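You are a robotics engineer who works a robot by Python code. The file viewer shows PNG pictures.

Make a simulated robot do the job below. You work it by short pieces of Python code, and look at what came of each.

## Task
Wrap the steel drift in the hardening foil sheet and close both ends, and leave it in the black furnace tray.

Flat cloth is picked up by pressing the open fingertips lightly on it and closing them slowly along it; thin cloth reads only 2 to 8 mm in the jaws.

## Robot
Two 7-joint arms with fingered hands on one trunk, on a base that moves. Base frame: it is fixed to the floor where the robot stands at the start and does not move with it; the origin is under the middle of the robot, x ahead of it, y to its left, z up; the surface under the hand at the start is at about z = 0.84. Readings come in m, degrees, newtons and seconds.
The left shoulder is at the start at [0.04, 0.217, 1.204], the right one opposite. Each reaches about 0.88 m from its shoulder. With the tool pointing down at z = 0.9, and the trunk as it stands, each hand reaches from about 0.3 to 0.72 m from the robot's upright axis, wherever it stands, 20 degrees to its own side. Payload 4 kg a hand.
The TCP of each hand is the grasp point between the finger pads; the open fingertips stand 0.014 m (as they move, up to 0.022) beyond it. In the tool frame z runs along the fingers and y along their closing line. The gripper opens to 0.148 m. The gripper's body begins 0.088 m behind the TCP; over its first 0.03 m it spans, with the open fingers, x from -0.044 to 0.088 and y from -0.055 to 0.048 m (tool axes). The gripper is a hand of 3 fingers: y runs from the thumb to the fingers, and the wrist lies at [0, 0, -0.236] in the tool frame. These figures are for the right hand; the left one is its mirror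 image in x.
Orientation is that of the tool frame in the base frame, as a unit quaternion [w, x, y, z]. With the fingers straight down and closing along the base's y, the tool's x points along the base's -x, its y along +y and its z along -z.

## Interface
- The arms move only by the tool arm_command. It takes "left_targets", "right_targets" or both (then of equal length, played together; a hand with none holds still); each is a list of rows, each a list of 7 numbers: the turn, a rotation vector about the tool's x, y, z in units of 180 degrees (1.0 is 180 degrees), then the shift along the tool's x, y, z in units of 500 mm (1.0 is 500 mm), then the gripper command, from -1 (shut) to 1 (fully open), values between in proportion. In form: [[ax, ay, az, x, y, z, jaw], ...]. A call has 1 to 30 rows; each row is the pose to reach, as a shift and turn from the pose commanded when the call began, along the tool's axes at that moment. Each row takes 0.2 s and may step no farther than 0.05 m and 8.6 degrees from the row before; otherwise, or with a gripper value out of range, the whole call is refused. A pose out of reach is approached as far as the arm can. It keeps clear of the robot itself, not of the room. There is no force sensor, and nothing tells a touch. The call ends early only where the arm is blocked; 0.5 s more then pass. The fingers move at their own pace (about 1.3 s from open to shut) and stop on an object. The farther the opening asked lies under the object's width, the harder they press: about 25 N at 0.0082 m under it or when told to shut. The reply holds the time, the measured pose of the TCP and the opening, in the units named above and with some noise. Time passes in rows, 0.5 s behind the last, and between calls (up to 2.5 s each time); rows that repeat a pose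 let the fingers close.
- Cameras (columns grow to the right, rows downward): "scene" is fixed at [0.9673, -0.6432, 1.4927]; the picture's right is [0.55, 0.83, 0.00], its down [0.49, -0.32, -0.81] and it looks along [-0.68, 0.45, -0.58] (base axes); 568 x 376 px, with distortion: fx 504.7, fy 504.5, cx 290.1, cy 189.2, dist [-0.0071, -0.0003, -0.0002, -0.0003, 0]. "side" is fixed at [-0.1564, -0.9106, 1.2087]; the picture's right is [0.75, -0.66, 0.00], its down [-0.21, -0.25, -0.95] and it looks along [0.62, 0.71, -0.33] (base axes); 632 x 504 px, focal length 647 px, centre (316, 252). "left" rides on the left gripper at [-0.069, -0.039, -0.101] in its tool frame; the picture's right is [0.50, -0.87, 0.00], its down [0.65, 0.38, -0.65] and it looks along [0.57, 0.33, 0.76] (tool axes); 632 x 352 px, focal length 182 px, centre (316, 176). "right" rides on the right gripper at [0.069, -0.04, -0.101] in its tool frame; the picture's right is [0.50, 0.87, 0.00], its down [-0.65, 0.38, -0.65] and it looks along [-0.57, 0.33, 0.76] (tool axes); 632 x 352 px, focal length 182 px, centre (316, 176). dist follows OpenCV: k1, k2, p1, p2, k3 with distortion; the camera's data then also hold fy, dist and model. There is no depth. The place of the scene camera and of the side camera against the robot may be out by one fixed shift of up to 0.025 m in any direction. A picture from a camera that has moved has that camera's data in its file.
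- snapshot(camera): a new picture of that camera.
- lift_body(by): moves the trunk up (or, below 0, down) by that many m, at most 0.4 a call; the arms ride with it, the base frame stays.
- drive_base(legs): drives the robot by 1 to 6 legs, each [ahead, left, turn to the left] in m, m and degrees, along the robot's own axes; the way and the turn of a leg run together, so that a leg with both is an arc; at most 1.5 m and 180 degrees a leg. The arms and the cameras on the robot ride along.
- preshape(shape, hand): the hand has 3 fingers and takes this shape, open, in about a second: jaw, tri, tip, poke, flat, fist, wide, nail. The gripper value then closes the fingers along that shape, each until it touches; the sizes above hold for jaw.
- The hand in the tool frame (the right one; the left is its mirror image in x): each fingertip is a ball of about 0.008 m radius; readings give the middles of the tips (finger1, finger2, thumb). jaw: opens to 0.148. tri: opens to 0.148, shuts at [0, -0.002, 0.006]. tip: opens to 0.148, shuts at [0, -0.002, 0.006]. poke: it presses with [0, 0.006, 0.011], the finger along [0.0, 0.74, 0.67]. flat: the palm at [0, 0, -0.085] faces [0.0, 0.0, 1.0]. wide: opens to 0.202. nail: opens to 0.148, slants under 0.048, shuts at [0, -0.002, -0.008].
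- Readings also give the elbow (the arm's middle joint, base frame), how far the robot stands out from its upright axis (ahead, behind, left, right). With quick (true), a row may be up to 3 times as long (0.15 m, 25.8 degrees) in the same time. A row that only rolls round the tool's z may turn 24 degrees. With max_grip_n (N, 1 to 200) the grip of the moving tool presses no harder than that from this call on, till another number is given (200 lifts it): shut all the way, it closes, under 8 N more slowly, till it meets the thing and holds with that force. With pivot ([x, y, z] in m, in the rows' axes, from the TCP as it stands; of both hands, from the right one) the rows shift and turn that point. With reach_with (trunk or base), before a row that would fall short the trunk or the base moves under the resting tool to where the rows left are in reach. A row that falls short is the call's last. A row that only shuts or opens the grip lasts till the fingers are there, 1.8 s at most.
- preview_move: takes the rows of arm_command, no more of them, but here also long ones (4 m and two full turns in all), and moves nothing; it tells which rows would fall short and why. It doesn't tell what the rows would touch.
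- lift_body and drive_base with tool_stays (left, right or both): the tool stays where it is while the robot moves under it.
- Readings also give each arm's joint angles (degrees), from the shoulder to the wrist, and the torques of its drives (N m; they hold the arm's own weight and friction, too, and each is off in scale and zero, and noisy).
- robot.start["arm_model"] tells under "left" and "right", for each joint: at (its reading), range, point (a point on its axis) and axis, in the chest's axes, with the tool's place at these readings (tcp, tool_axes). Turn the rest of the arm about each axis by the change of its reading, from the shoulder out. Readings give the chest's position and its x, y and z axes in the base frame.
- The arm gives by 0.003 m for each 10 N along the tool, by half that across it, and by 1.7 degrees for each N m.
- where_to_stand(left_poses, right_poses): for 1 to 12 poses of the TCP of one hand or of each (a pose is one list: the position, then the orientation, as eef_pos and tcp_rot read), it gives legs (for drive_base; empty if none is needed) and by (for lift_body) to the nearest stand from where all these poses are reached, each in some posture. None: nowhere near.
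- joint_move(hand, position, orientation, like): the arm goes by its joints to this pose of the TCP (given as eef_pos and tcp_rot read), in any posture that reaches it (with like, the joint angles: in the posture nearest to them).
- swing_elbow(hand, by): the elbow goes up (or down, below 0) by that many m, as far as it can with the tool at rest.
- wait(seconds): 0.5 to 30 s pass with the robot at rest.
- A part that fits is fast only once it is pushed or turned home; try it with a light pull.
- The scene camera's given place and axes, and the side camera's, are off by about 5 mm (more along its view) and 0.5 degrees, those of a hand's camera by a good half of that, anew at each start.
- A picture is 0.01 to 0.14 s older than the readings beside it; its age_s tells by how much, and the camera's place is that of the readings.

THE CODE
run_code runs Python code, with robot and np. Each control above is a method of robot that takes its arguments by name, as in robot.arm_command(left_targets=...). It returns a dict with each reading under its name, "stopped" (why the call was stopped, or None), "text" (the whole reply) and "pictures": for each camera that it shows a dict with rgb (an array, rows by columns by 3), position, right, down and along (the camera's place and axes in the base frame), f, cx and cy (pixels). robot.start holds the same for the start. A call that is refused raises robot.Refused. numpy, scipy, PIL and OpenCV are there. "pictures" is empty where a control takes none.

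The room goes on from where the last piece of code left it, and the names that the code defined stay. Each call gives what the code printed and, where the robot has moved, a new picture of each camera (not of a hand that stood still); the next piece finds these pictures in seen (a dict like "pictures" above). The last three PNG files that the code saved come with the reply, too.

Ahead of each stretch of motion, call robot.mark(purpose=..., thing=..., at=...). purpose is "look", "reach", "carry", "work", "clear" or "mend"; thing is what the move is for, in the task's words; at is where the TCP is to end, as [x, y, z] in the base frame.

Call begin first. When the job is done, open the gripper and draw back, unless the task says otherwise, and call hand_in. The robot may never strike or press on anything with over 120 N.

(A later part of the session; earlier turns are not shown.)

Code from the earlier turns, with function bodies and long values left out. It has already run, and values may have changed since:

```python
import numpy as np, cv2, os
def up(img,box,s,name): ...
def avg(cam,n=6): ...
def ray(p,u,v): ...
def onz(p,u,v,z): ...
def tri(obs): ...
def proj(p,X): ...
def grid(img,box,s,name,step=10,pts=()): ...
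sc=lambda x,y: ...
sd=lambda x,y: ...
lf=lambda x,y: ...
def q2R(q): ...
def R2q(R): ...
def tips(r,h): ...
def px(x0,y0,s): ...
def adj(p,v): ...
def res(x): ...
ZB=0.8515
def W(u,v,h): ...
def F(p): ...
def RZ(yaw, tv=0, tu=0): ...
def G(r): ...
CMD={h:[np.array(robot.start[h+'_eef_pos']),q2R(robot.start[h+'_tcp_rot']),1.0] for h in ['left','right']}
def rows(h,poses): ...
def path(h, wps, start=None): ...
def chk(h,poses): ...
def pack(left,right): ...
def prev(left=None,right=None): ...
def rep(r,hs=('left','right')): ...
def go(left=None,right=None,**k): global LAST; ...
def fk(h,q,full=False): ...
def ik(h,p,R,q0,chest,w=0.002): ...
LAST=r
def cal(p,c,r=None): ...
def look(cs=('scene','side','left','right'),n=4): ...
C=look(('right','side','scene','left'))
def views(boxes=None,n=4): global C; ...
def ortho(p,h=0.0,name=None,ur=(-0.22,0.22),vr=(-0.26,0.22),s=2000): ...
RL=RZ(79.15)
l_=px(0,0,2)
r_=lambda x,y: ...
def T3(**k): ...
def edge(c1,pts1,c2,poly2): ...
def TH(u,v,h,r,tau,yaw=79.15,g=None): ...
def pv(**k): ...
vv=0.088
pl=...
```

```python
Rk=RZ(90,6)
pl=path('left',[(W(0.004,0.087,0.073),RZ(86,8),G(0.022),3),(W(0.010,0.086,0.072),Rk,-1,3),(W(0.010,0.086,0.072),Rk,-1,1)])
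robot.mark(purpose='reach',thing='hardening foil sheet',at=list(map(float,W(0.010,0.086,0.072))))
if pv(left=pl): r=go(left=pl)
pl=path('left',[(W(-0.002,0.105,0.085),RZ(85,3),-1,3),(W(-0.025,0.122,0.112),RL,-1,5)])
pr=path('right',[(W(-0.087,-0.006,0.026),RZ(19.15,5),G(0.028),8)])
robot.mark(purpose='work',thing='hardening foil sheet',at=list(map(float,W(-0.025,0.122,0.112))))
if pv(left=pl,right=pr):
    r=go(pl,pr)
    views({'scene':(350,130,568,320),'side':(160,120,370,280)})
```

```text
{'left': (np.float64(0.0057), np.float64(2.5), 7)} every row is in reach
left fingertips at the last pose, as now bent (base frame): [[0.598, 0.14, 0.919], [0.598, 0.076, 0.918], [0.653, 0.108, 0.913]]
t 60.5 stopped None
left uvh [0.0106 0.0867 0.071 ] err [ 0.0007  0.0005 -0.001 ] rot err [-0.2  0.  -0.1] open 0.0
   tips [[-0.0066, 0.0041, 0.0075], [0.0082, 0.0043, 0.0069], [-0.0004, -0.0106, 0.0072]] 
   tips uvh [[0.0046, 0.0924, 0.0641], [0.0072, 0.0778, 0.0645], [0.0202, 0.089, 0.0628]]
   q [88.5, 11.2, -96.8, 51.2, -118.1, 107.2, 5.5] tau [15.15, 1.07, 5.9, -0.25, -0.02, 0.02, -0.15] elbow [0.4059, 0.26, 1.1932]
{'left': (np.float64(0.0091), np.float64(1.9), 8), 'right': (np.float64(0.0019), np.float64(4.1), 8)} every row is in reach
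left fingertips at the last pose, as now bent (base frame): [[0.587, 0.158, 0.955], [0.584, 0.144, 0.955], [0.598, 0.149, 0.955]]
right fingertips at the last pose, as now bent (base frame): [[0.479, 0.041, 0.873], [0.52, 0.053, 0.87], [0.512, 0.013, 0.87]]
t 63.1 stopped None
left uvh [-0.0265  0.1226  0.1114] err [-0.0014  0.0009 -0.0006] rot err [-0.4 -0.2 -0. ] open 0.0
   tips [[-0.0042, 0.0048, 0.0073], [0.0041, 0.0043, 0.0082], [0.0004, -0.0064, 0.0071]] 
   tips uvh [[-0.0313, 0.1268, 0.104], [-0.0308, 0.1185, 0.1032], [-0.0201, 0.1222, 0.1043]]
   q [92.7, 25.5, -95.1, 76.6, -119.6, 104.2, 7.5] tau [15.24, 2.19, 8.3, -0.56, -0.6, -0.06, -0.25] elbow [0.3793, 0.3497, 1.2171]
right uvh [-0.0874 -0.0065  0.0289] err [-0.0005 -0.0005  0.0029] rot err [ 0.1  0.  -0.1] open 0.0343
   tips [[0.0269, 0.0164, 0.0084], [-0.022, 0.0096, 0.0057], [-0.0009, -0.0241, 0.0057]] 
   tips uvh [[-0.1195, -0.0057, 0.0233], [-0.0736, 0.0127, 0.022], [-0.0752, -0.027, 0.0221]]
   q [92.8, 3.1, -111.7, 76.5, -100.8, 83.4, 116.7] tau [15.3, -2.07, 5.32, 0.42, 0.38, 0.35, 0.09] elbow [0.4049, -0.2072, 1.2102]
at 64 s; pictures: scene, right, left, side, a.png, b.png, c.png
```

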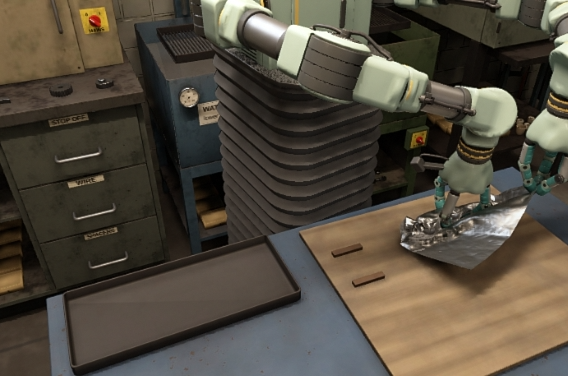

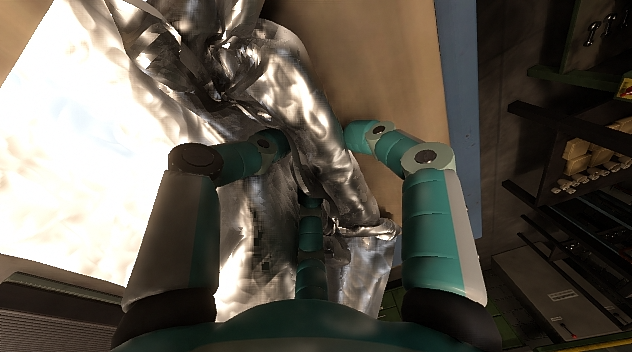

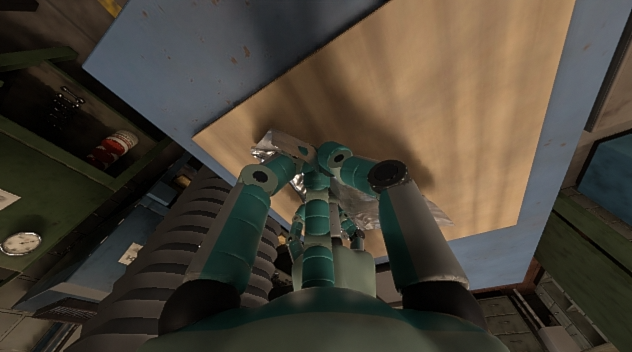

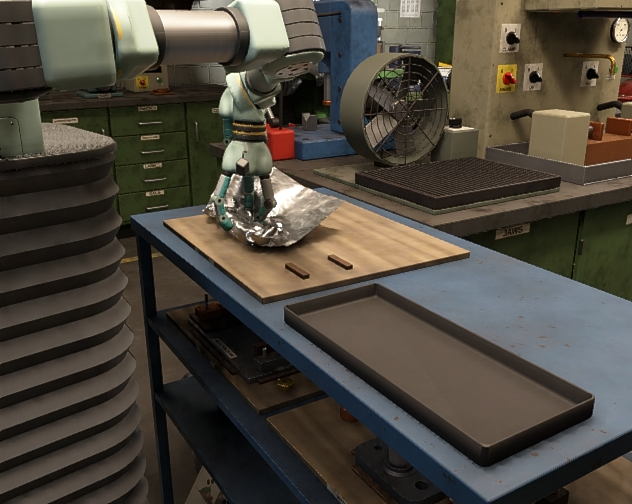

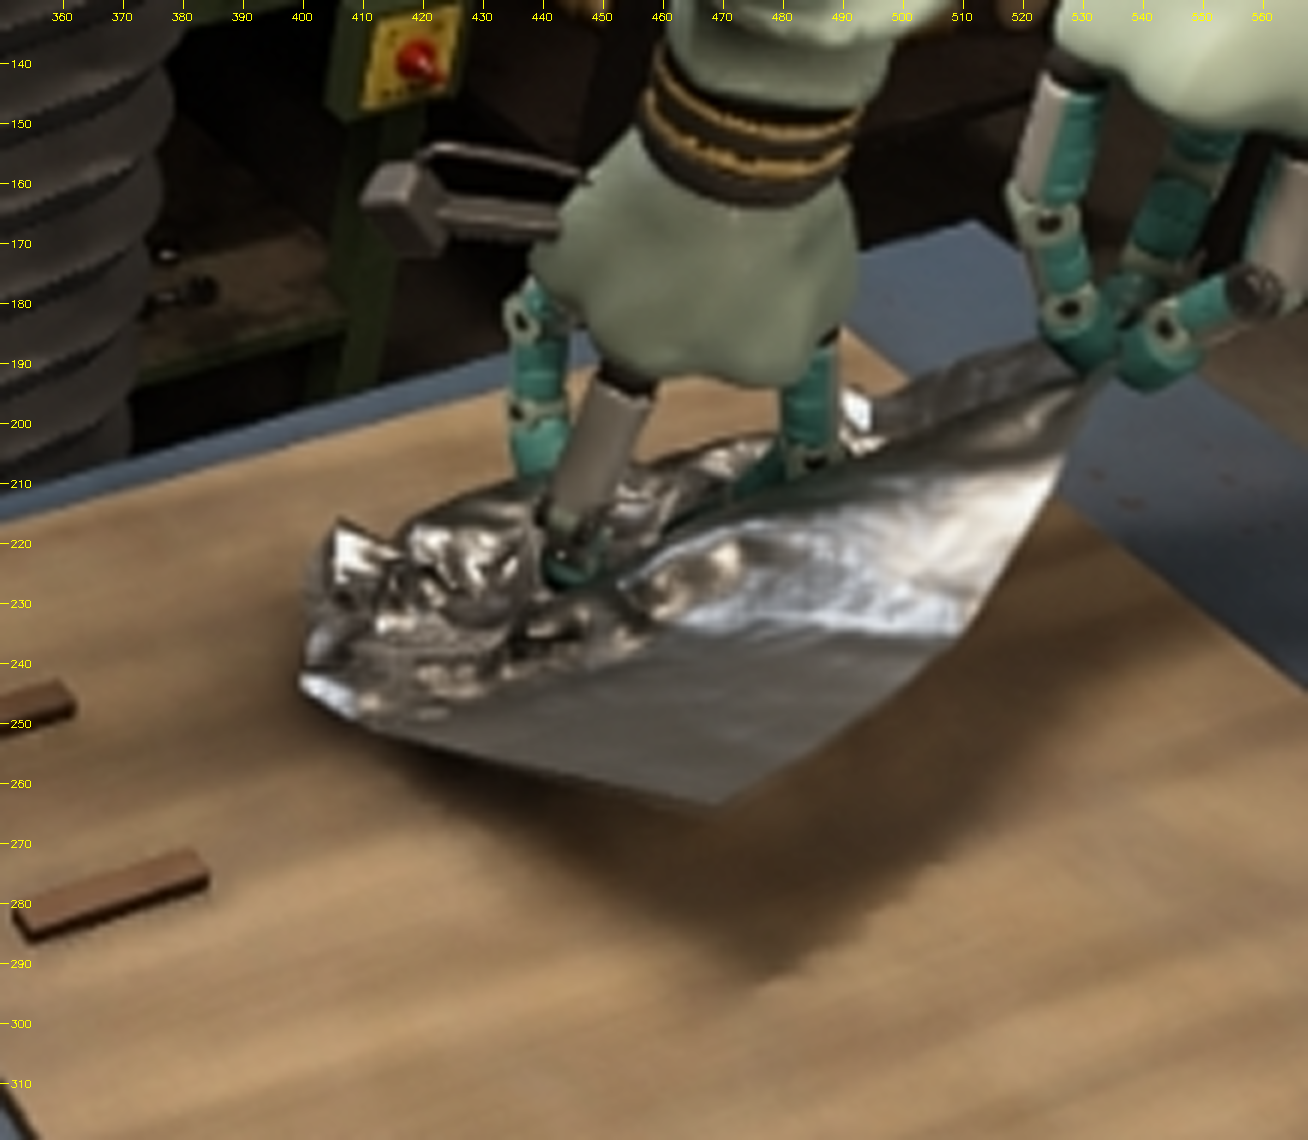

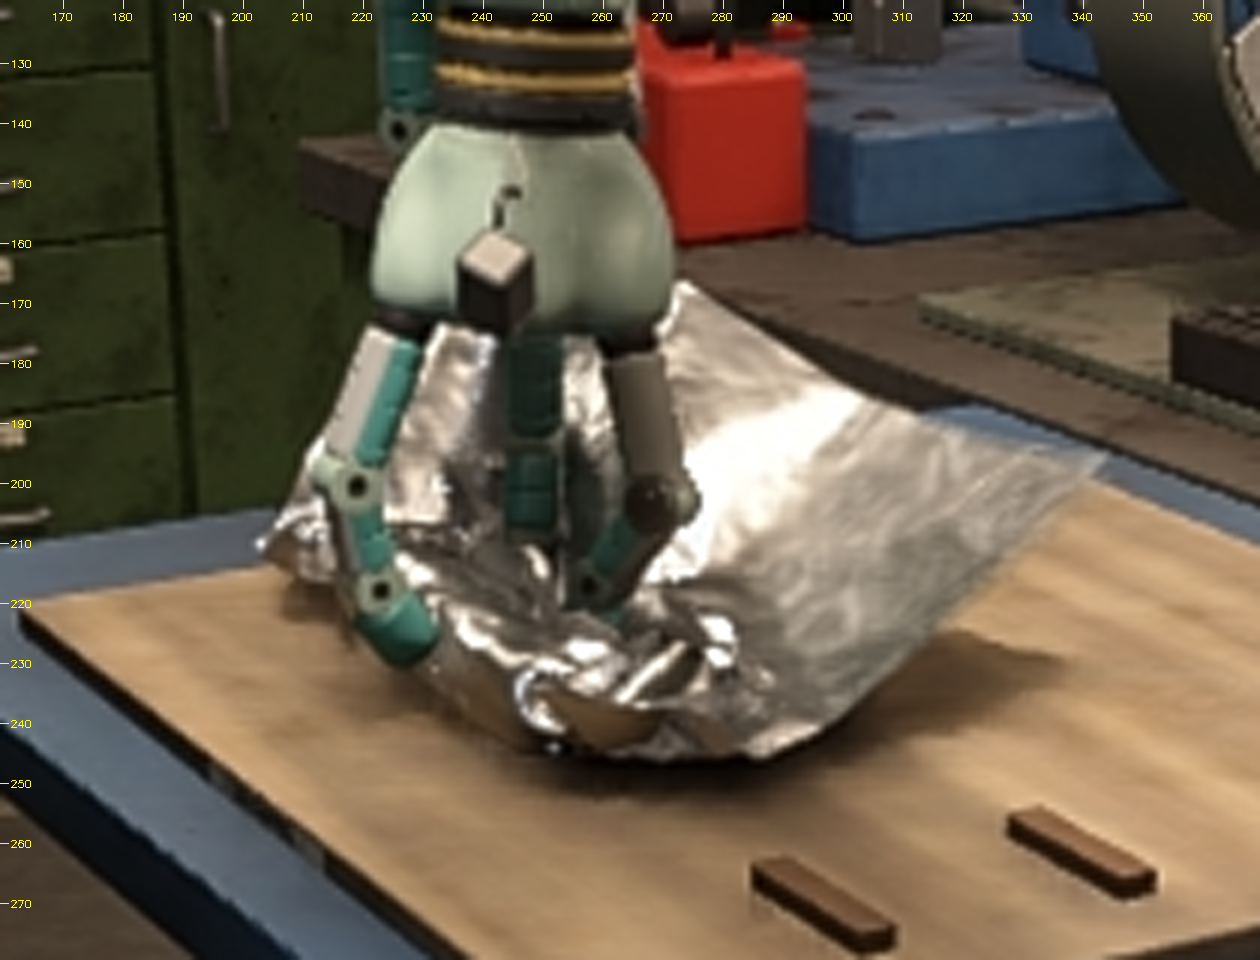

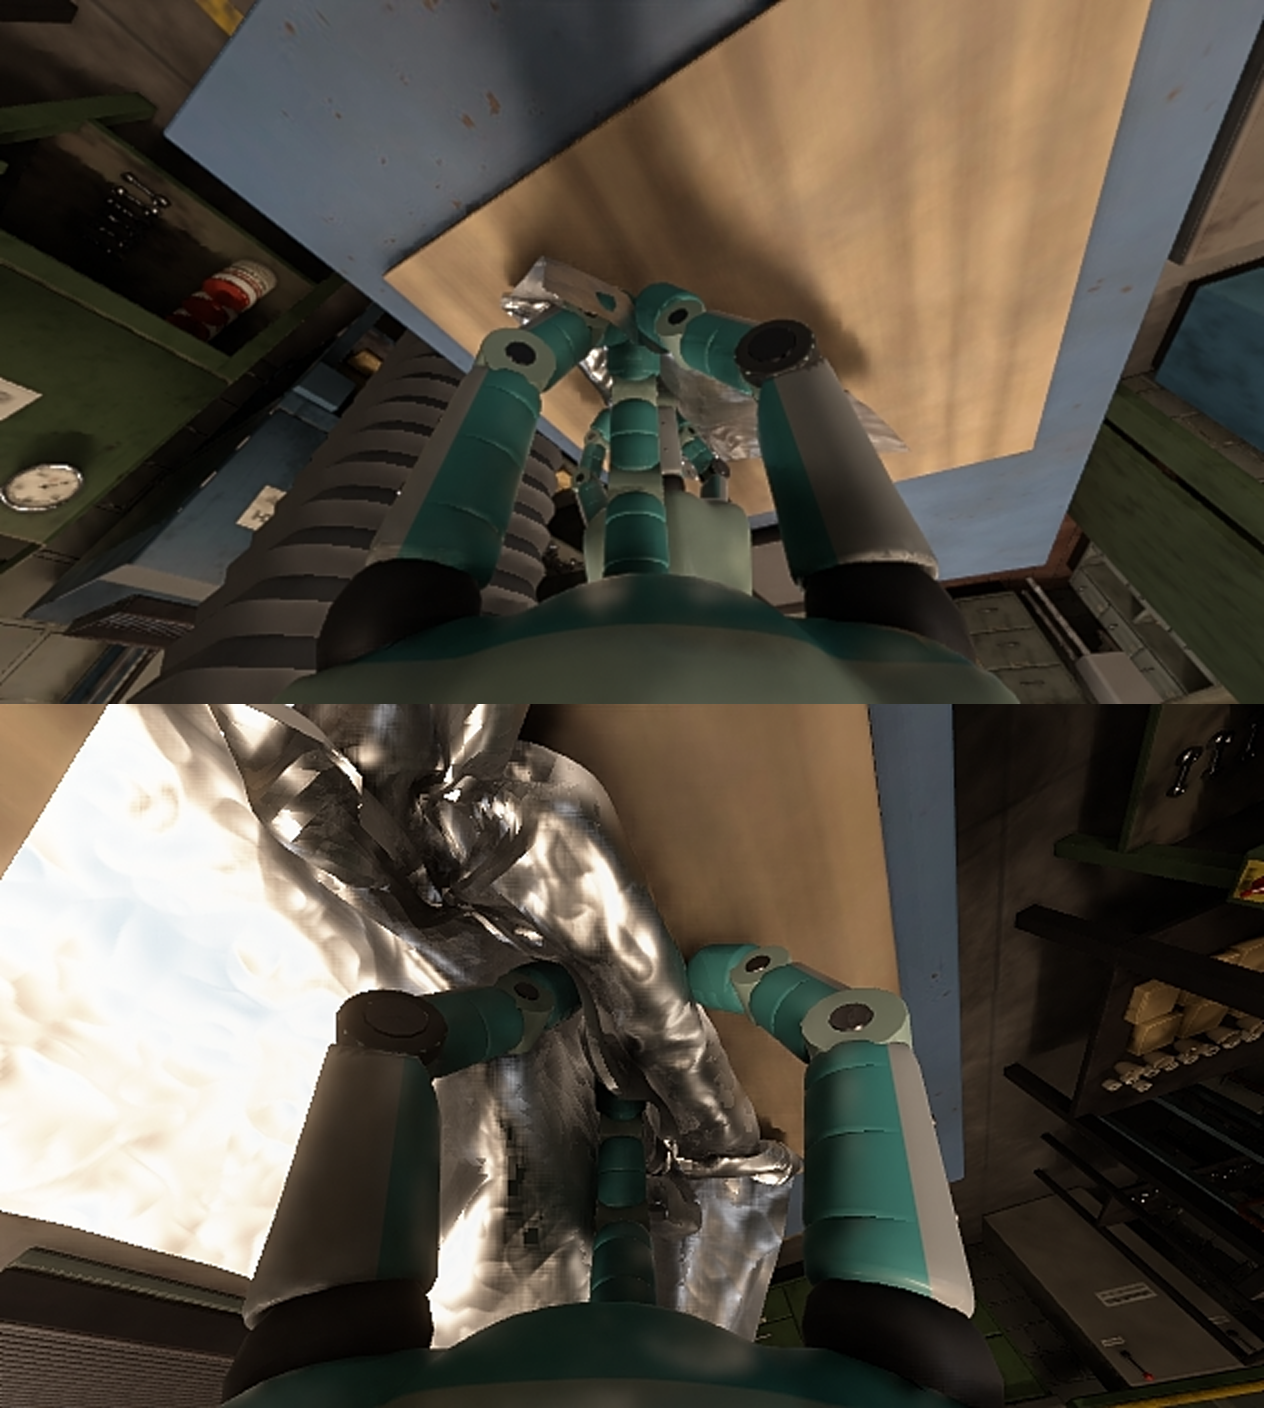

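```python
print('FR',T3(scene=(718,805),side=(1110,452)),T3(scene=(718,805),side=(1110,452),left=(907,451)))
edge('scene',[(790,768),(860,718),(920,672),(965,632),(1010,555),(1050,485)],'side',[(1110,452),(1020,438),(930,416),(850,392),(770,340),(685,282)])
edge('scene',[(620,785),(520,765),(420,742),(340,715),(300,682)],'side',[(1110,452),(1020,540),(930,640),(850,712),(790,752),(720,755)])
```

```text
FR (array([ 0.0693, -0.1038,  0.077 ]), [0.0009, 0.0009]) (array([ 0.0699, -0.098 ,  0.0717]), [0.0044, 0.0051, 0.0058])
(790, 768) [ 0.0648 -0.0761  0.0753] [0.0001, 0.0001]
(860, 718) [ 0.0558 -0.0446  0.0749] [0.0, 0.0]
(920, 672) [ 0.0479 -0.017   0.0758] [0.0002, 0.0002]
(965, 632) [0.0403 0.0054 0.0774] [0.0, 0.0]
(1010, 555) [0.028  0.0292 0.0888] [0.0001, 0.0001]
(1050, 485) [0.0165 0.051  0.0999] [0.0002, 0.0002]
(620, 785) [ 0.0333 -0.1027  0.0507] [0.0, 0.0]
(520, 765) [ 0.0092 -0.1175  0.0428] [0.0, 0.0]
(420, 742) [-0.0142 -0.1347  0.0377] [0.0, 0.0]
(340, 715) [-0.0243 -0.1571  0.0476] [0.0, 0.0]
(300, 682) [-0.0132 -0.1822  0.0782] [0.0, 0.0]
at 64 s; pictures: none, as the robot has not moved
```

```python
vr=-0.083
robot.mark(purpose='reach',thing='hardening foil sheet',at=list(map(float,W(0.02,vr,0.075))))
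pr=path('right',[(W(-0.088,-0.006,0.028),RZ(19.15,4),G(0.042),3),(W(-0.088,-0.012,0.075),RZ(26,3),G(0.046),3),(W(-0.04,-0.06,0.125),RZ(55,5),G(0.05),4),
   (*TH(0.084,vr,0.105,0.055,8),4),(*TH(0.084,vr,0.052,0.055,8),4)])
if pv(right=pr):
    r=go(right=pr)
    views({'scene':(350,130,568,320),'side':(160,120,370,280)})
```

```text
{'right': (np.float64(0.025), np.float64(7.3), 18)} every row is in reach
right fingertips at the last pose, as now bent (base frame): [[0.583, -0.085, 0.913], [0.599, -0.038, 0.914], [0.627, -0.066, 0.909]]
t 68.7 stopped None
right uvh [ 0.0296 -0.0838  0.0684] err [-0.0009 -0.0006  0.0028] rot err [0.1 0.1 0. ] open 0.093
   tips [[0.0466, 0.027, 0.006], [-0.0466, 0.0271, 0.0057], [0.0004, -0.0555, 0.0071]] 
   tips uvh [[0.0021, -0.1304, 0.0663], [0.002, -0.0372, 0.0666], [0.0836, -0.0842, 0.0535]]
   q [94.9, 5.5, -115.8, 49.9, -91.5, 94.8, 21.3] tau [19.35, -0.72, 4.84, -1.11, -0.05, -0.01, 0.1] elbow [0.4089, -0.2254, 1.222]
at 69 s; pictures: scene, right, side, a.png, b.png, c.png
```

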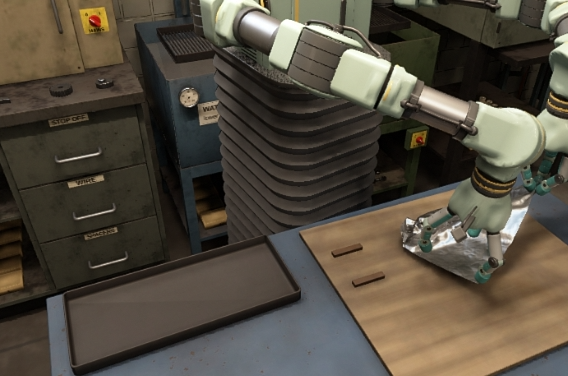

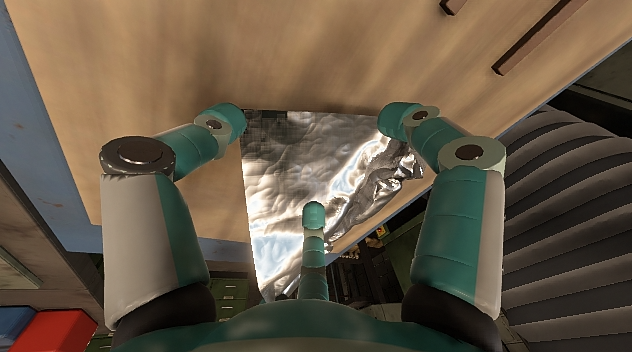

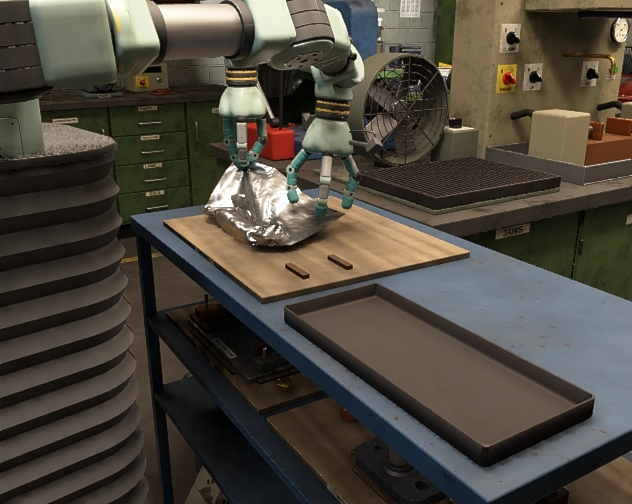

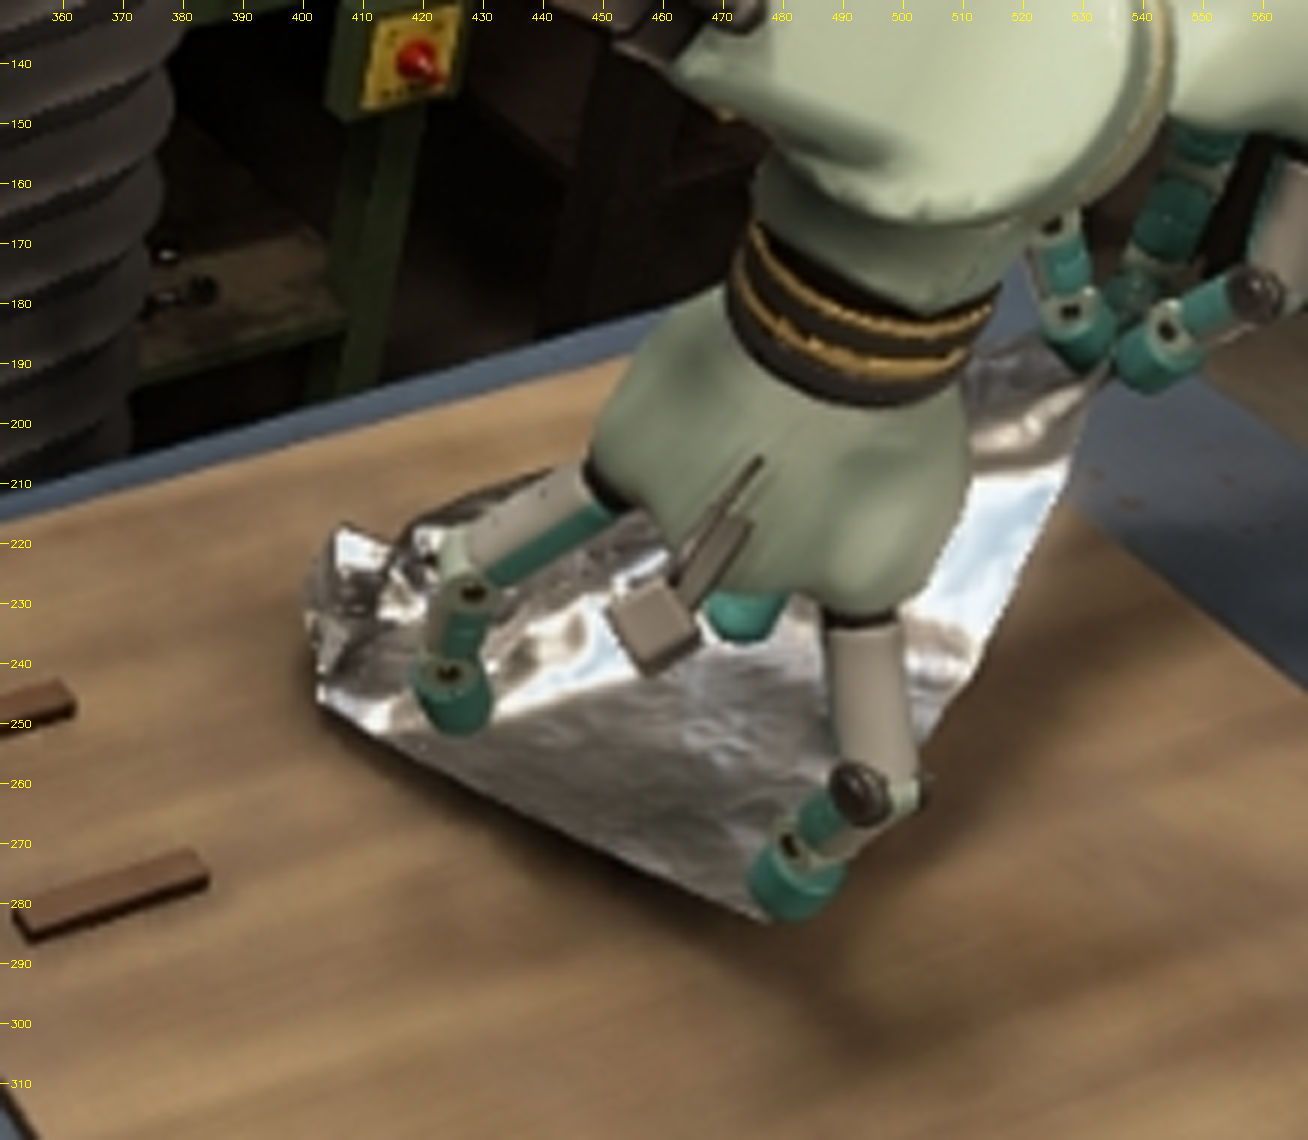

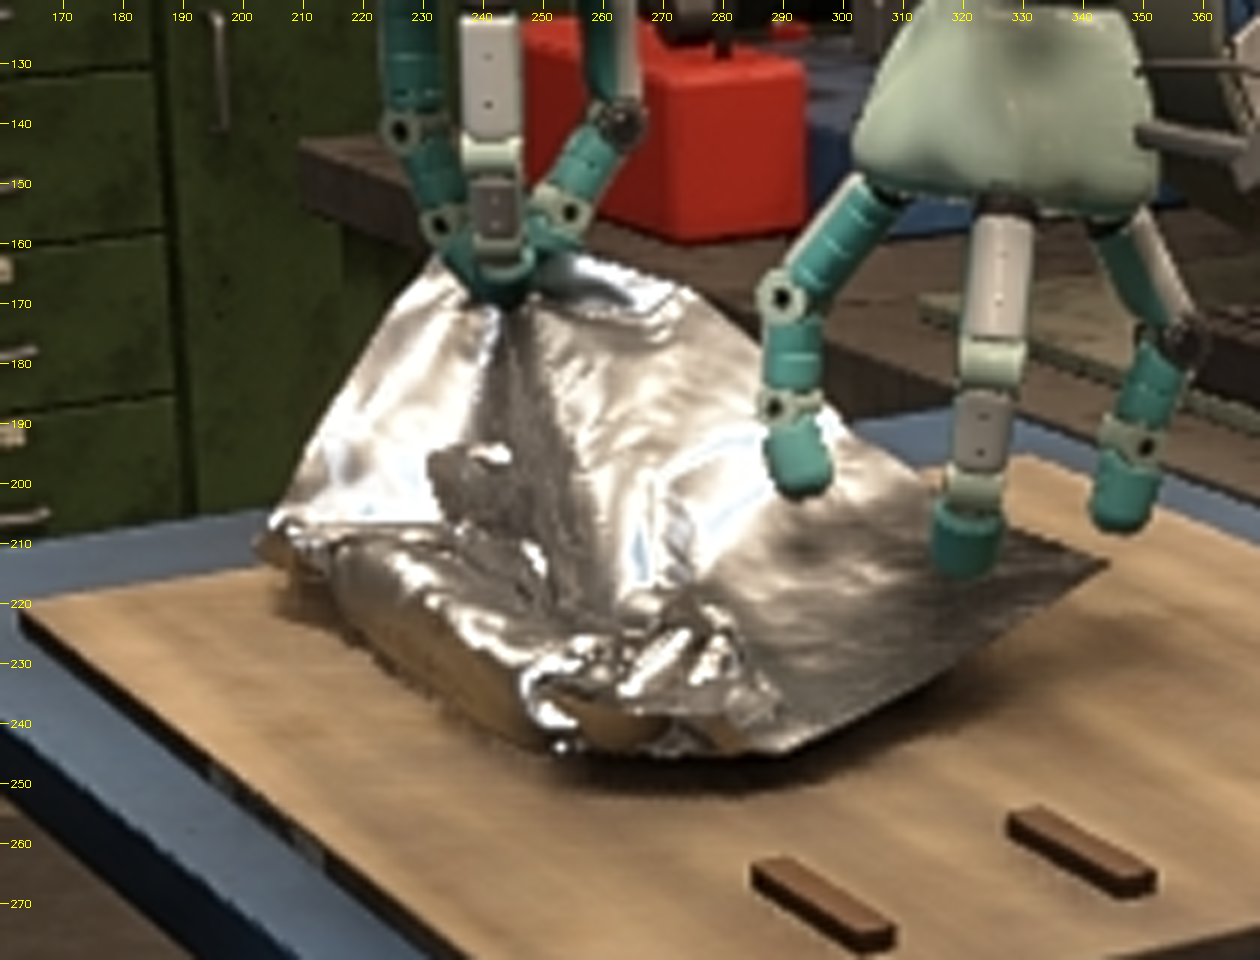

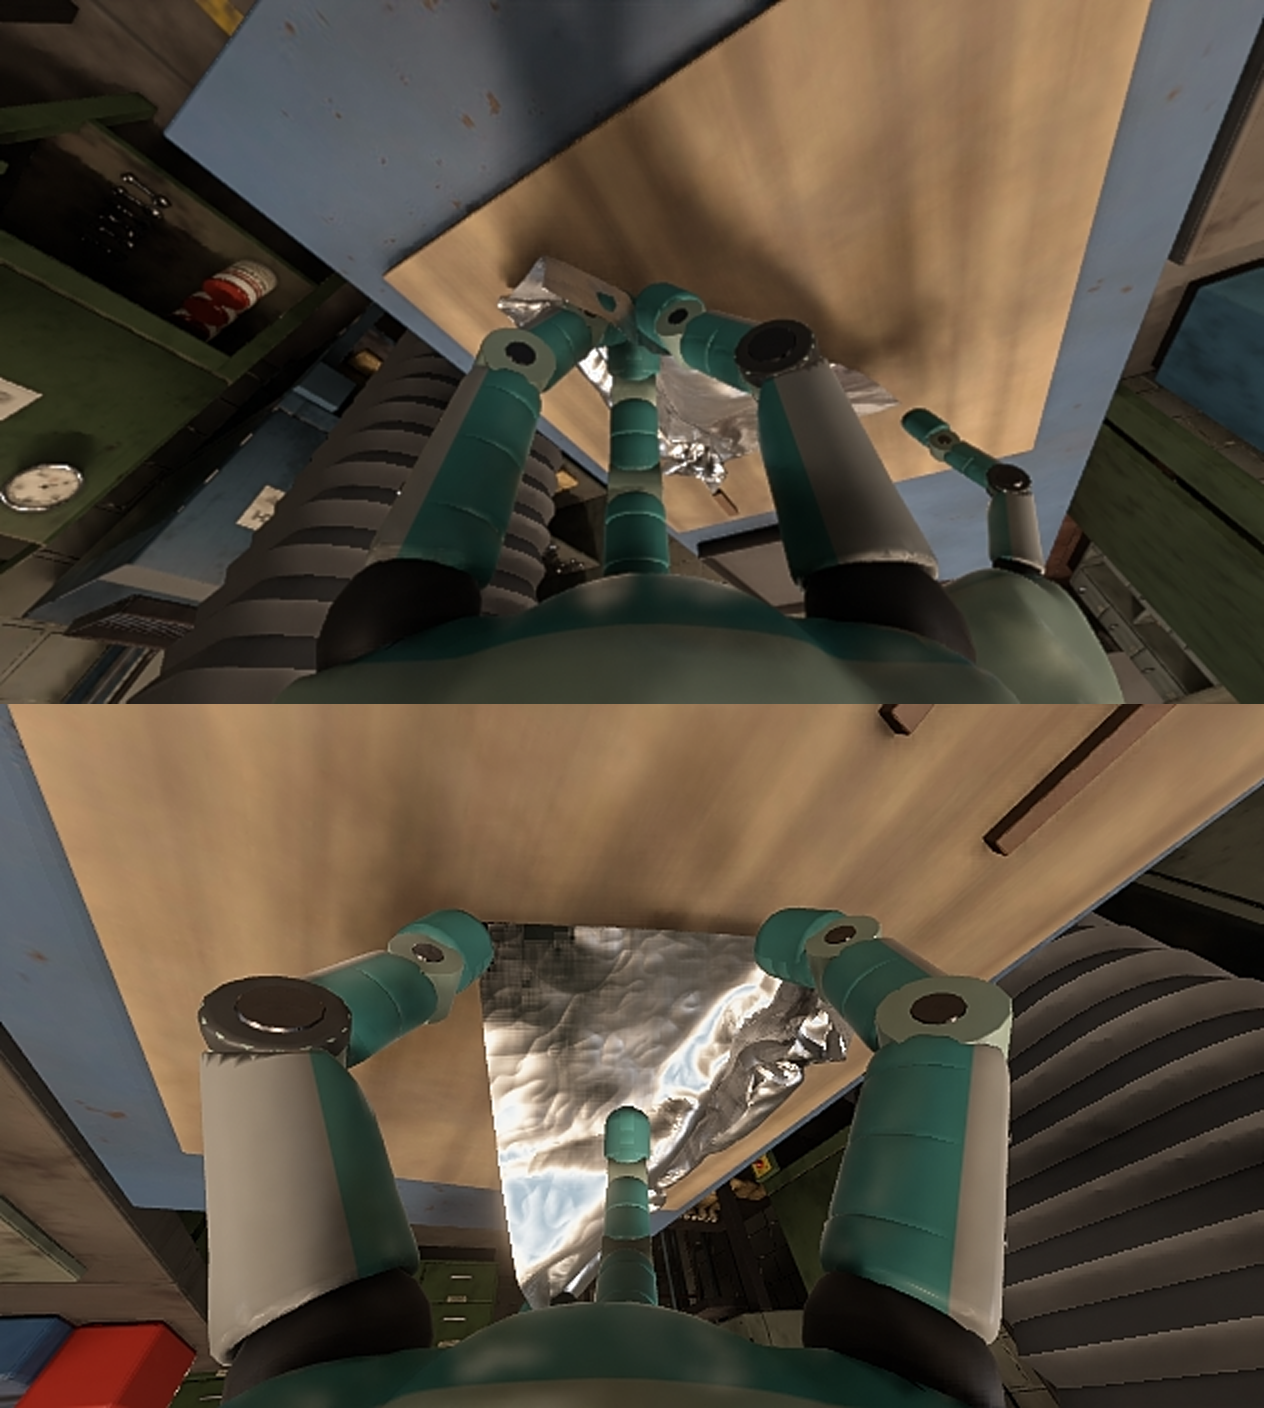

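```python
print('FR',T3(scene=(770,923),side=(1110,563),right=(478,922)),T3(side=(1110,563),right=(478,922)))
edge('right',[(483,1000),(490,1080),(500,1180),(515,1270)],'side',[(1110,563),(1010,528),(925,478),(850,432),(770,340),(685,288)])
edge('right',[(550,925),(650,930),(740,936)],'side',[(1110,563),(1020,620),(930,678),(850,718),(790,752),(720,755)])
```

```text
FR (array([ 0.0822, -0.0853,  0.0363]), [0.0009, 0.0009, 0.001]) (array([ 0.0827, -0.0843,  0.0361]), [0.0007, 0.0007])
(483, 1000) [ 0.0738 -0.0561  0.0387] [0.0001, 0.0001]
(490, 1080) [ 0.0608 -0.0222  0.0476] [0.0001, 0.0001]
(500, 1180) [0.0408 0.0229 0.0692] [0.0, 0.0]
(515, 1270) [0.0192 0.0588 0.0979] [0.0001, 0.0001]
(550, 925) [ 0.0613 -0.0933  0.0334] [0.0, 0.0]
(650, 930) [ 0.025  -0.1054  0.0256] [0.0001, 0.0001]
(740, 936) [-0.0152 -0.1182  0.0179] [0.0001, 0.0001]
at 69 s; pictures: none, as the robot has not moved
```

```python
CMD['right'][0]=CMD['right'][0]+np.array([-0.0007,0,0.0015])
pr=path('right',[(*TH(0.094,-0.060,0.05,0.066,8,88),2),(*TH(0.093,-0.055,0.019,0.07,9,95),3),(*TH(0.062,-0.064,0.02,0.052,12,95),4),(*TH(0.050,-0.070,0.048,0.043,11,92),3),(*TH(0.034,-0.078,0.072,0.036,9,88),3)])
if pv(right=pr):
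    r=go(right=pr)
    views({'scene':(350,130,568,320),'side':(160,120,370,280)})
```

```text
{'right': (np.float64(0.014), np.float64(4.4), 15)} every row is in reach
right fingertips at the last pose, as now bent (base frame): [[0.546, -0.102, 0.932], [0.55, -0.008, 0.935], [0.629, -0.058, 0.921]]
t 73.0 stopped None
right uvh [ 0.0004 -0.0814  0.0843] err [0.001  0.002  0.0008] rot err [-0.1  0.2 -0. ] open 0.057
   tips [[0.0313, 0.0171, 0.0063], [-0.0321, 0.0179, 0.0061], [-0.0005, -0.036, 0.0048]] 
   tips uvh [[-0.0126, -0.1149, 0.0801], [-0.0229, -0.0524, 0.0818], [0.0346, -0.0754, 0.0739]]
   q [97.7, 8.4, -114.6, 60.2, -91.6, 94.2, 19.4] tau [18.8, -1.29, 5.04, -1.7, 0.06, 0.03, 0.08] elbow [0.4032, -0.242, 1.2418]
at 73 s; pictures: scene, right, side, a.png, b.png, c.png
```

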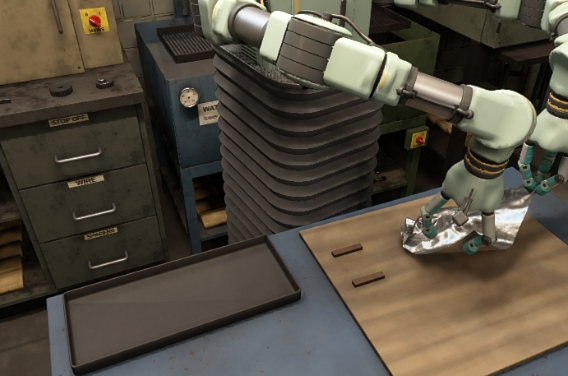

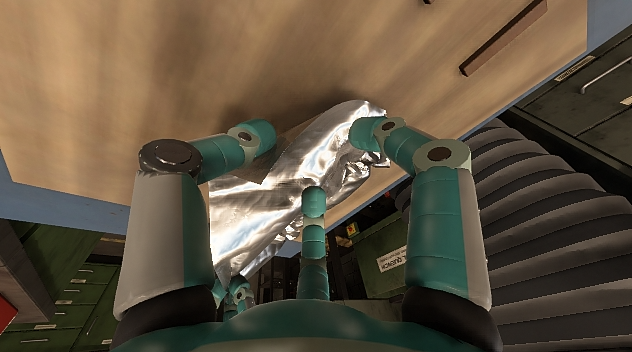

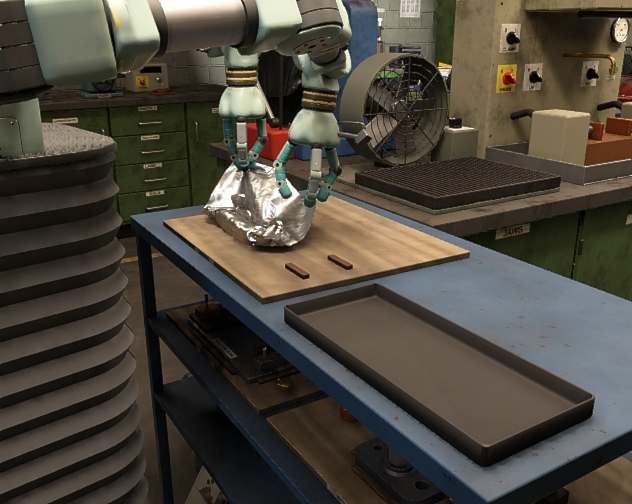

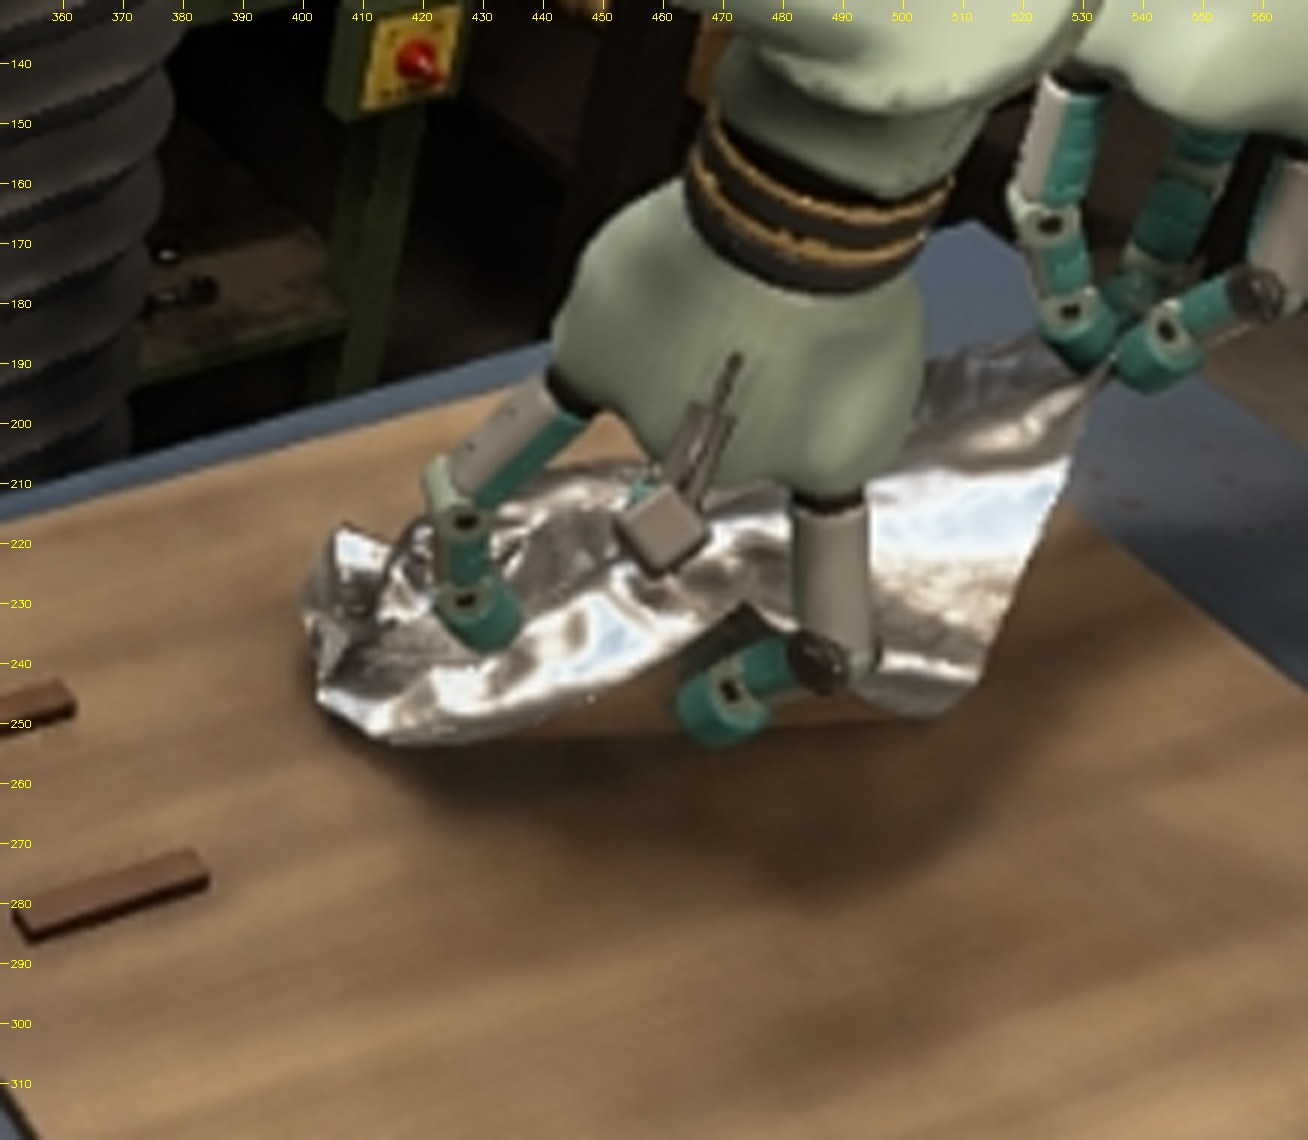

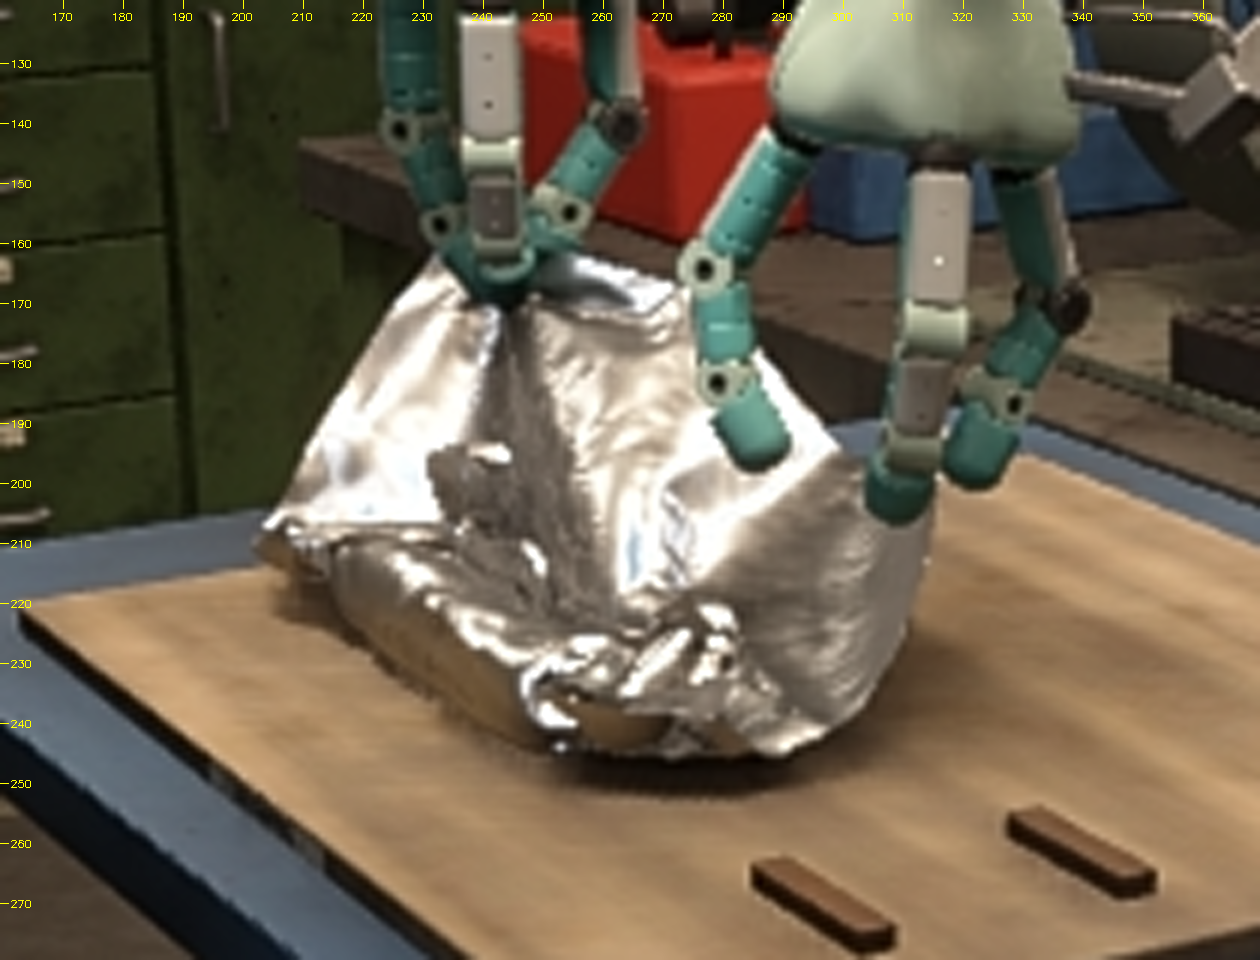

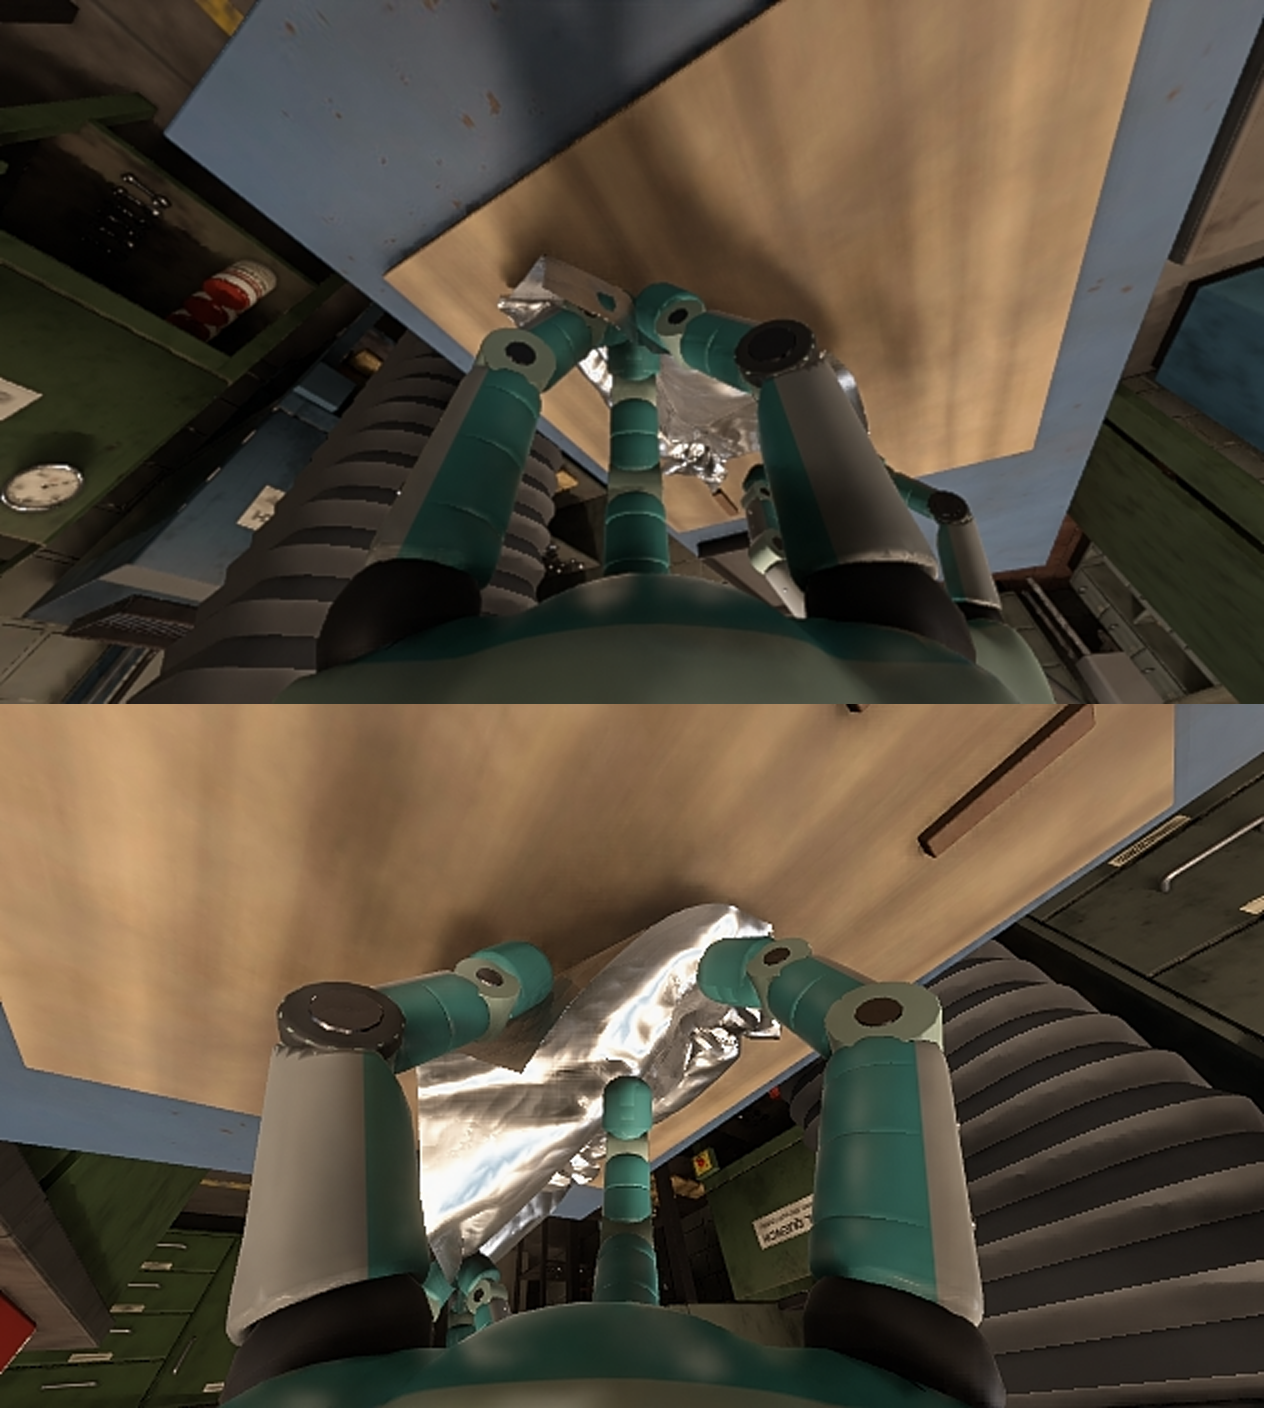

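```python
print('FR',T3(scene=(748,602),right=(522,1072)))
edge('right',[(545,1035),(570,1003),(610,962),(660,925)],'scene',[(748,602),(690,643),(640,675),(580,705),(500,735),(440,745)])
edge('right',[(495,1060),(470,1048)],'scene',[(748,602),(780,630),(850,680),(900,712),(940,715)])
print(T3(scene=(978,680),side=(840,452)))
grid(C['right']['rgb'],(190,90,400,260),6,'a.png',10,[proj(C['right'],x) for x in tips(LAST,'right')])
```

```text
FR (array([ 0.0353, -0.0754,  0.1115]), [0.0007, 0.0007])
(545, 1035) [ 0.0331 -0.0823  0.1039] [0.0, 0.0]
(570, 1003) [ 0.0291 -0.0882  0.0938] [0.0001, 0.0001]
(610, 962) [ 0.0203 -0.0971  0.0768] [0.0001, 0.0001]
(660, 925) [ 0.0035 -0.1088  0.052 ] [0.0001, 0.0001]
(495, 1060) [ 0.0202 -0.0056  0.044 ] [0.0, 0.0]
(470, 1048) [ 0.0494 -0.0791  0.1147] [0.0, 0.0]
(array([0.0413, 0.0164, 0.0557]), [0.0003, 0.0003])
at 73 s; pictures: a.png
```

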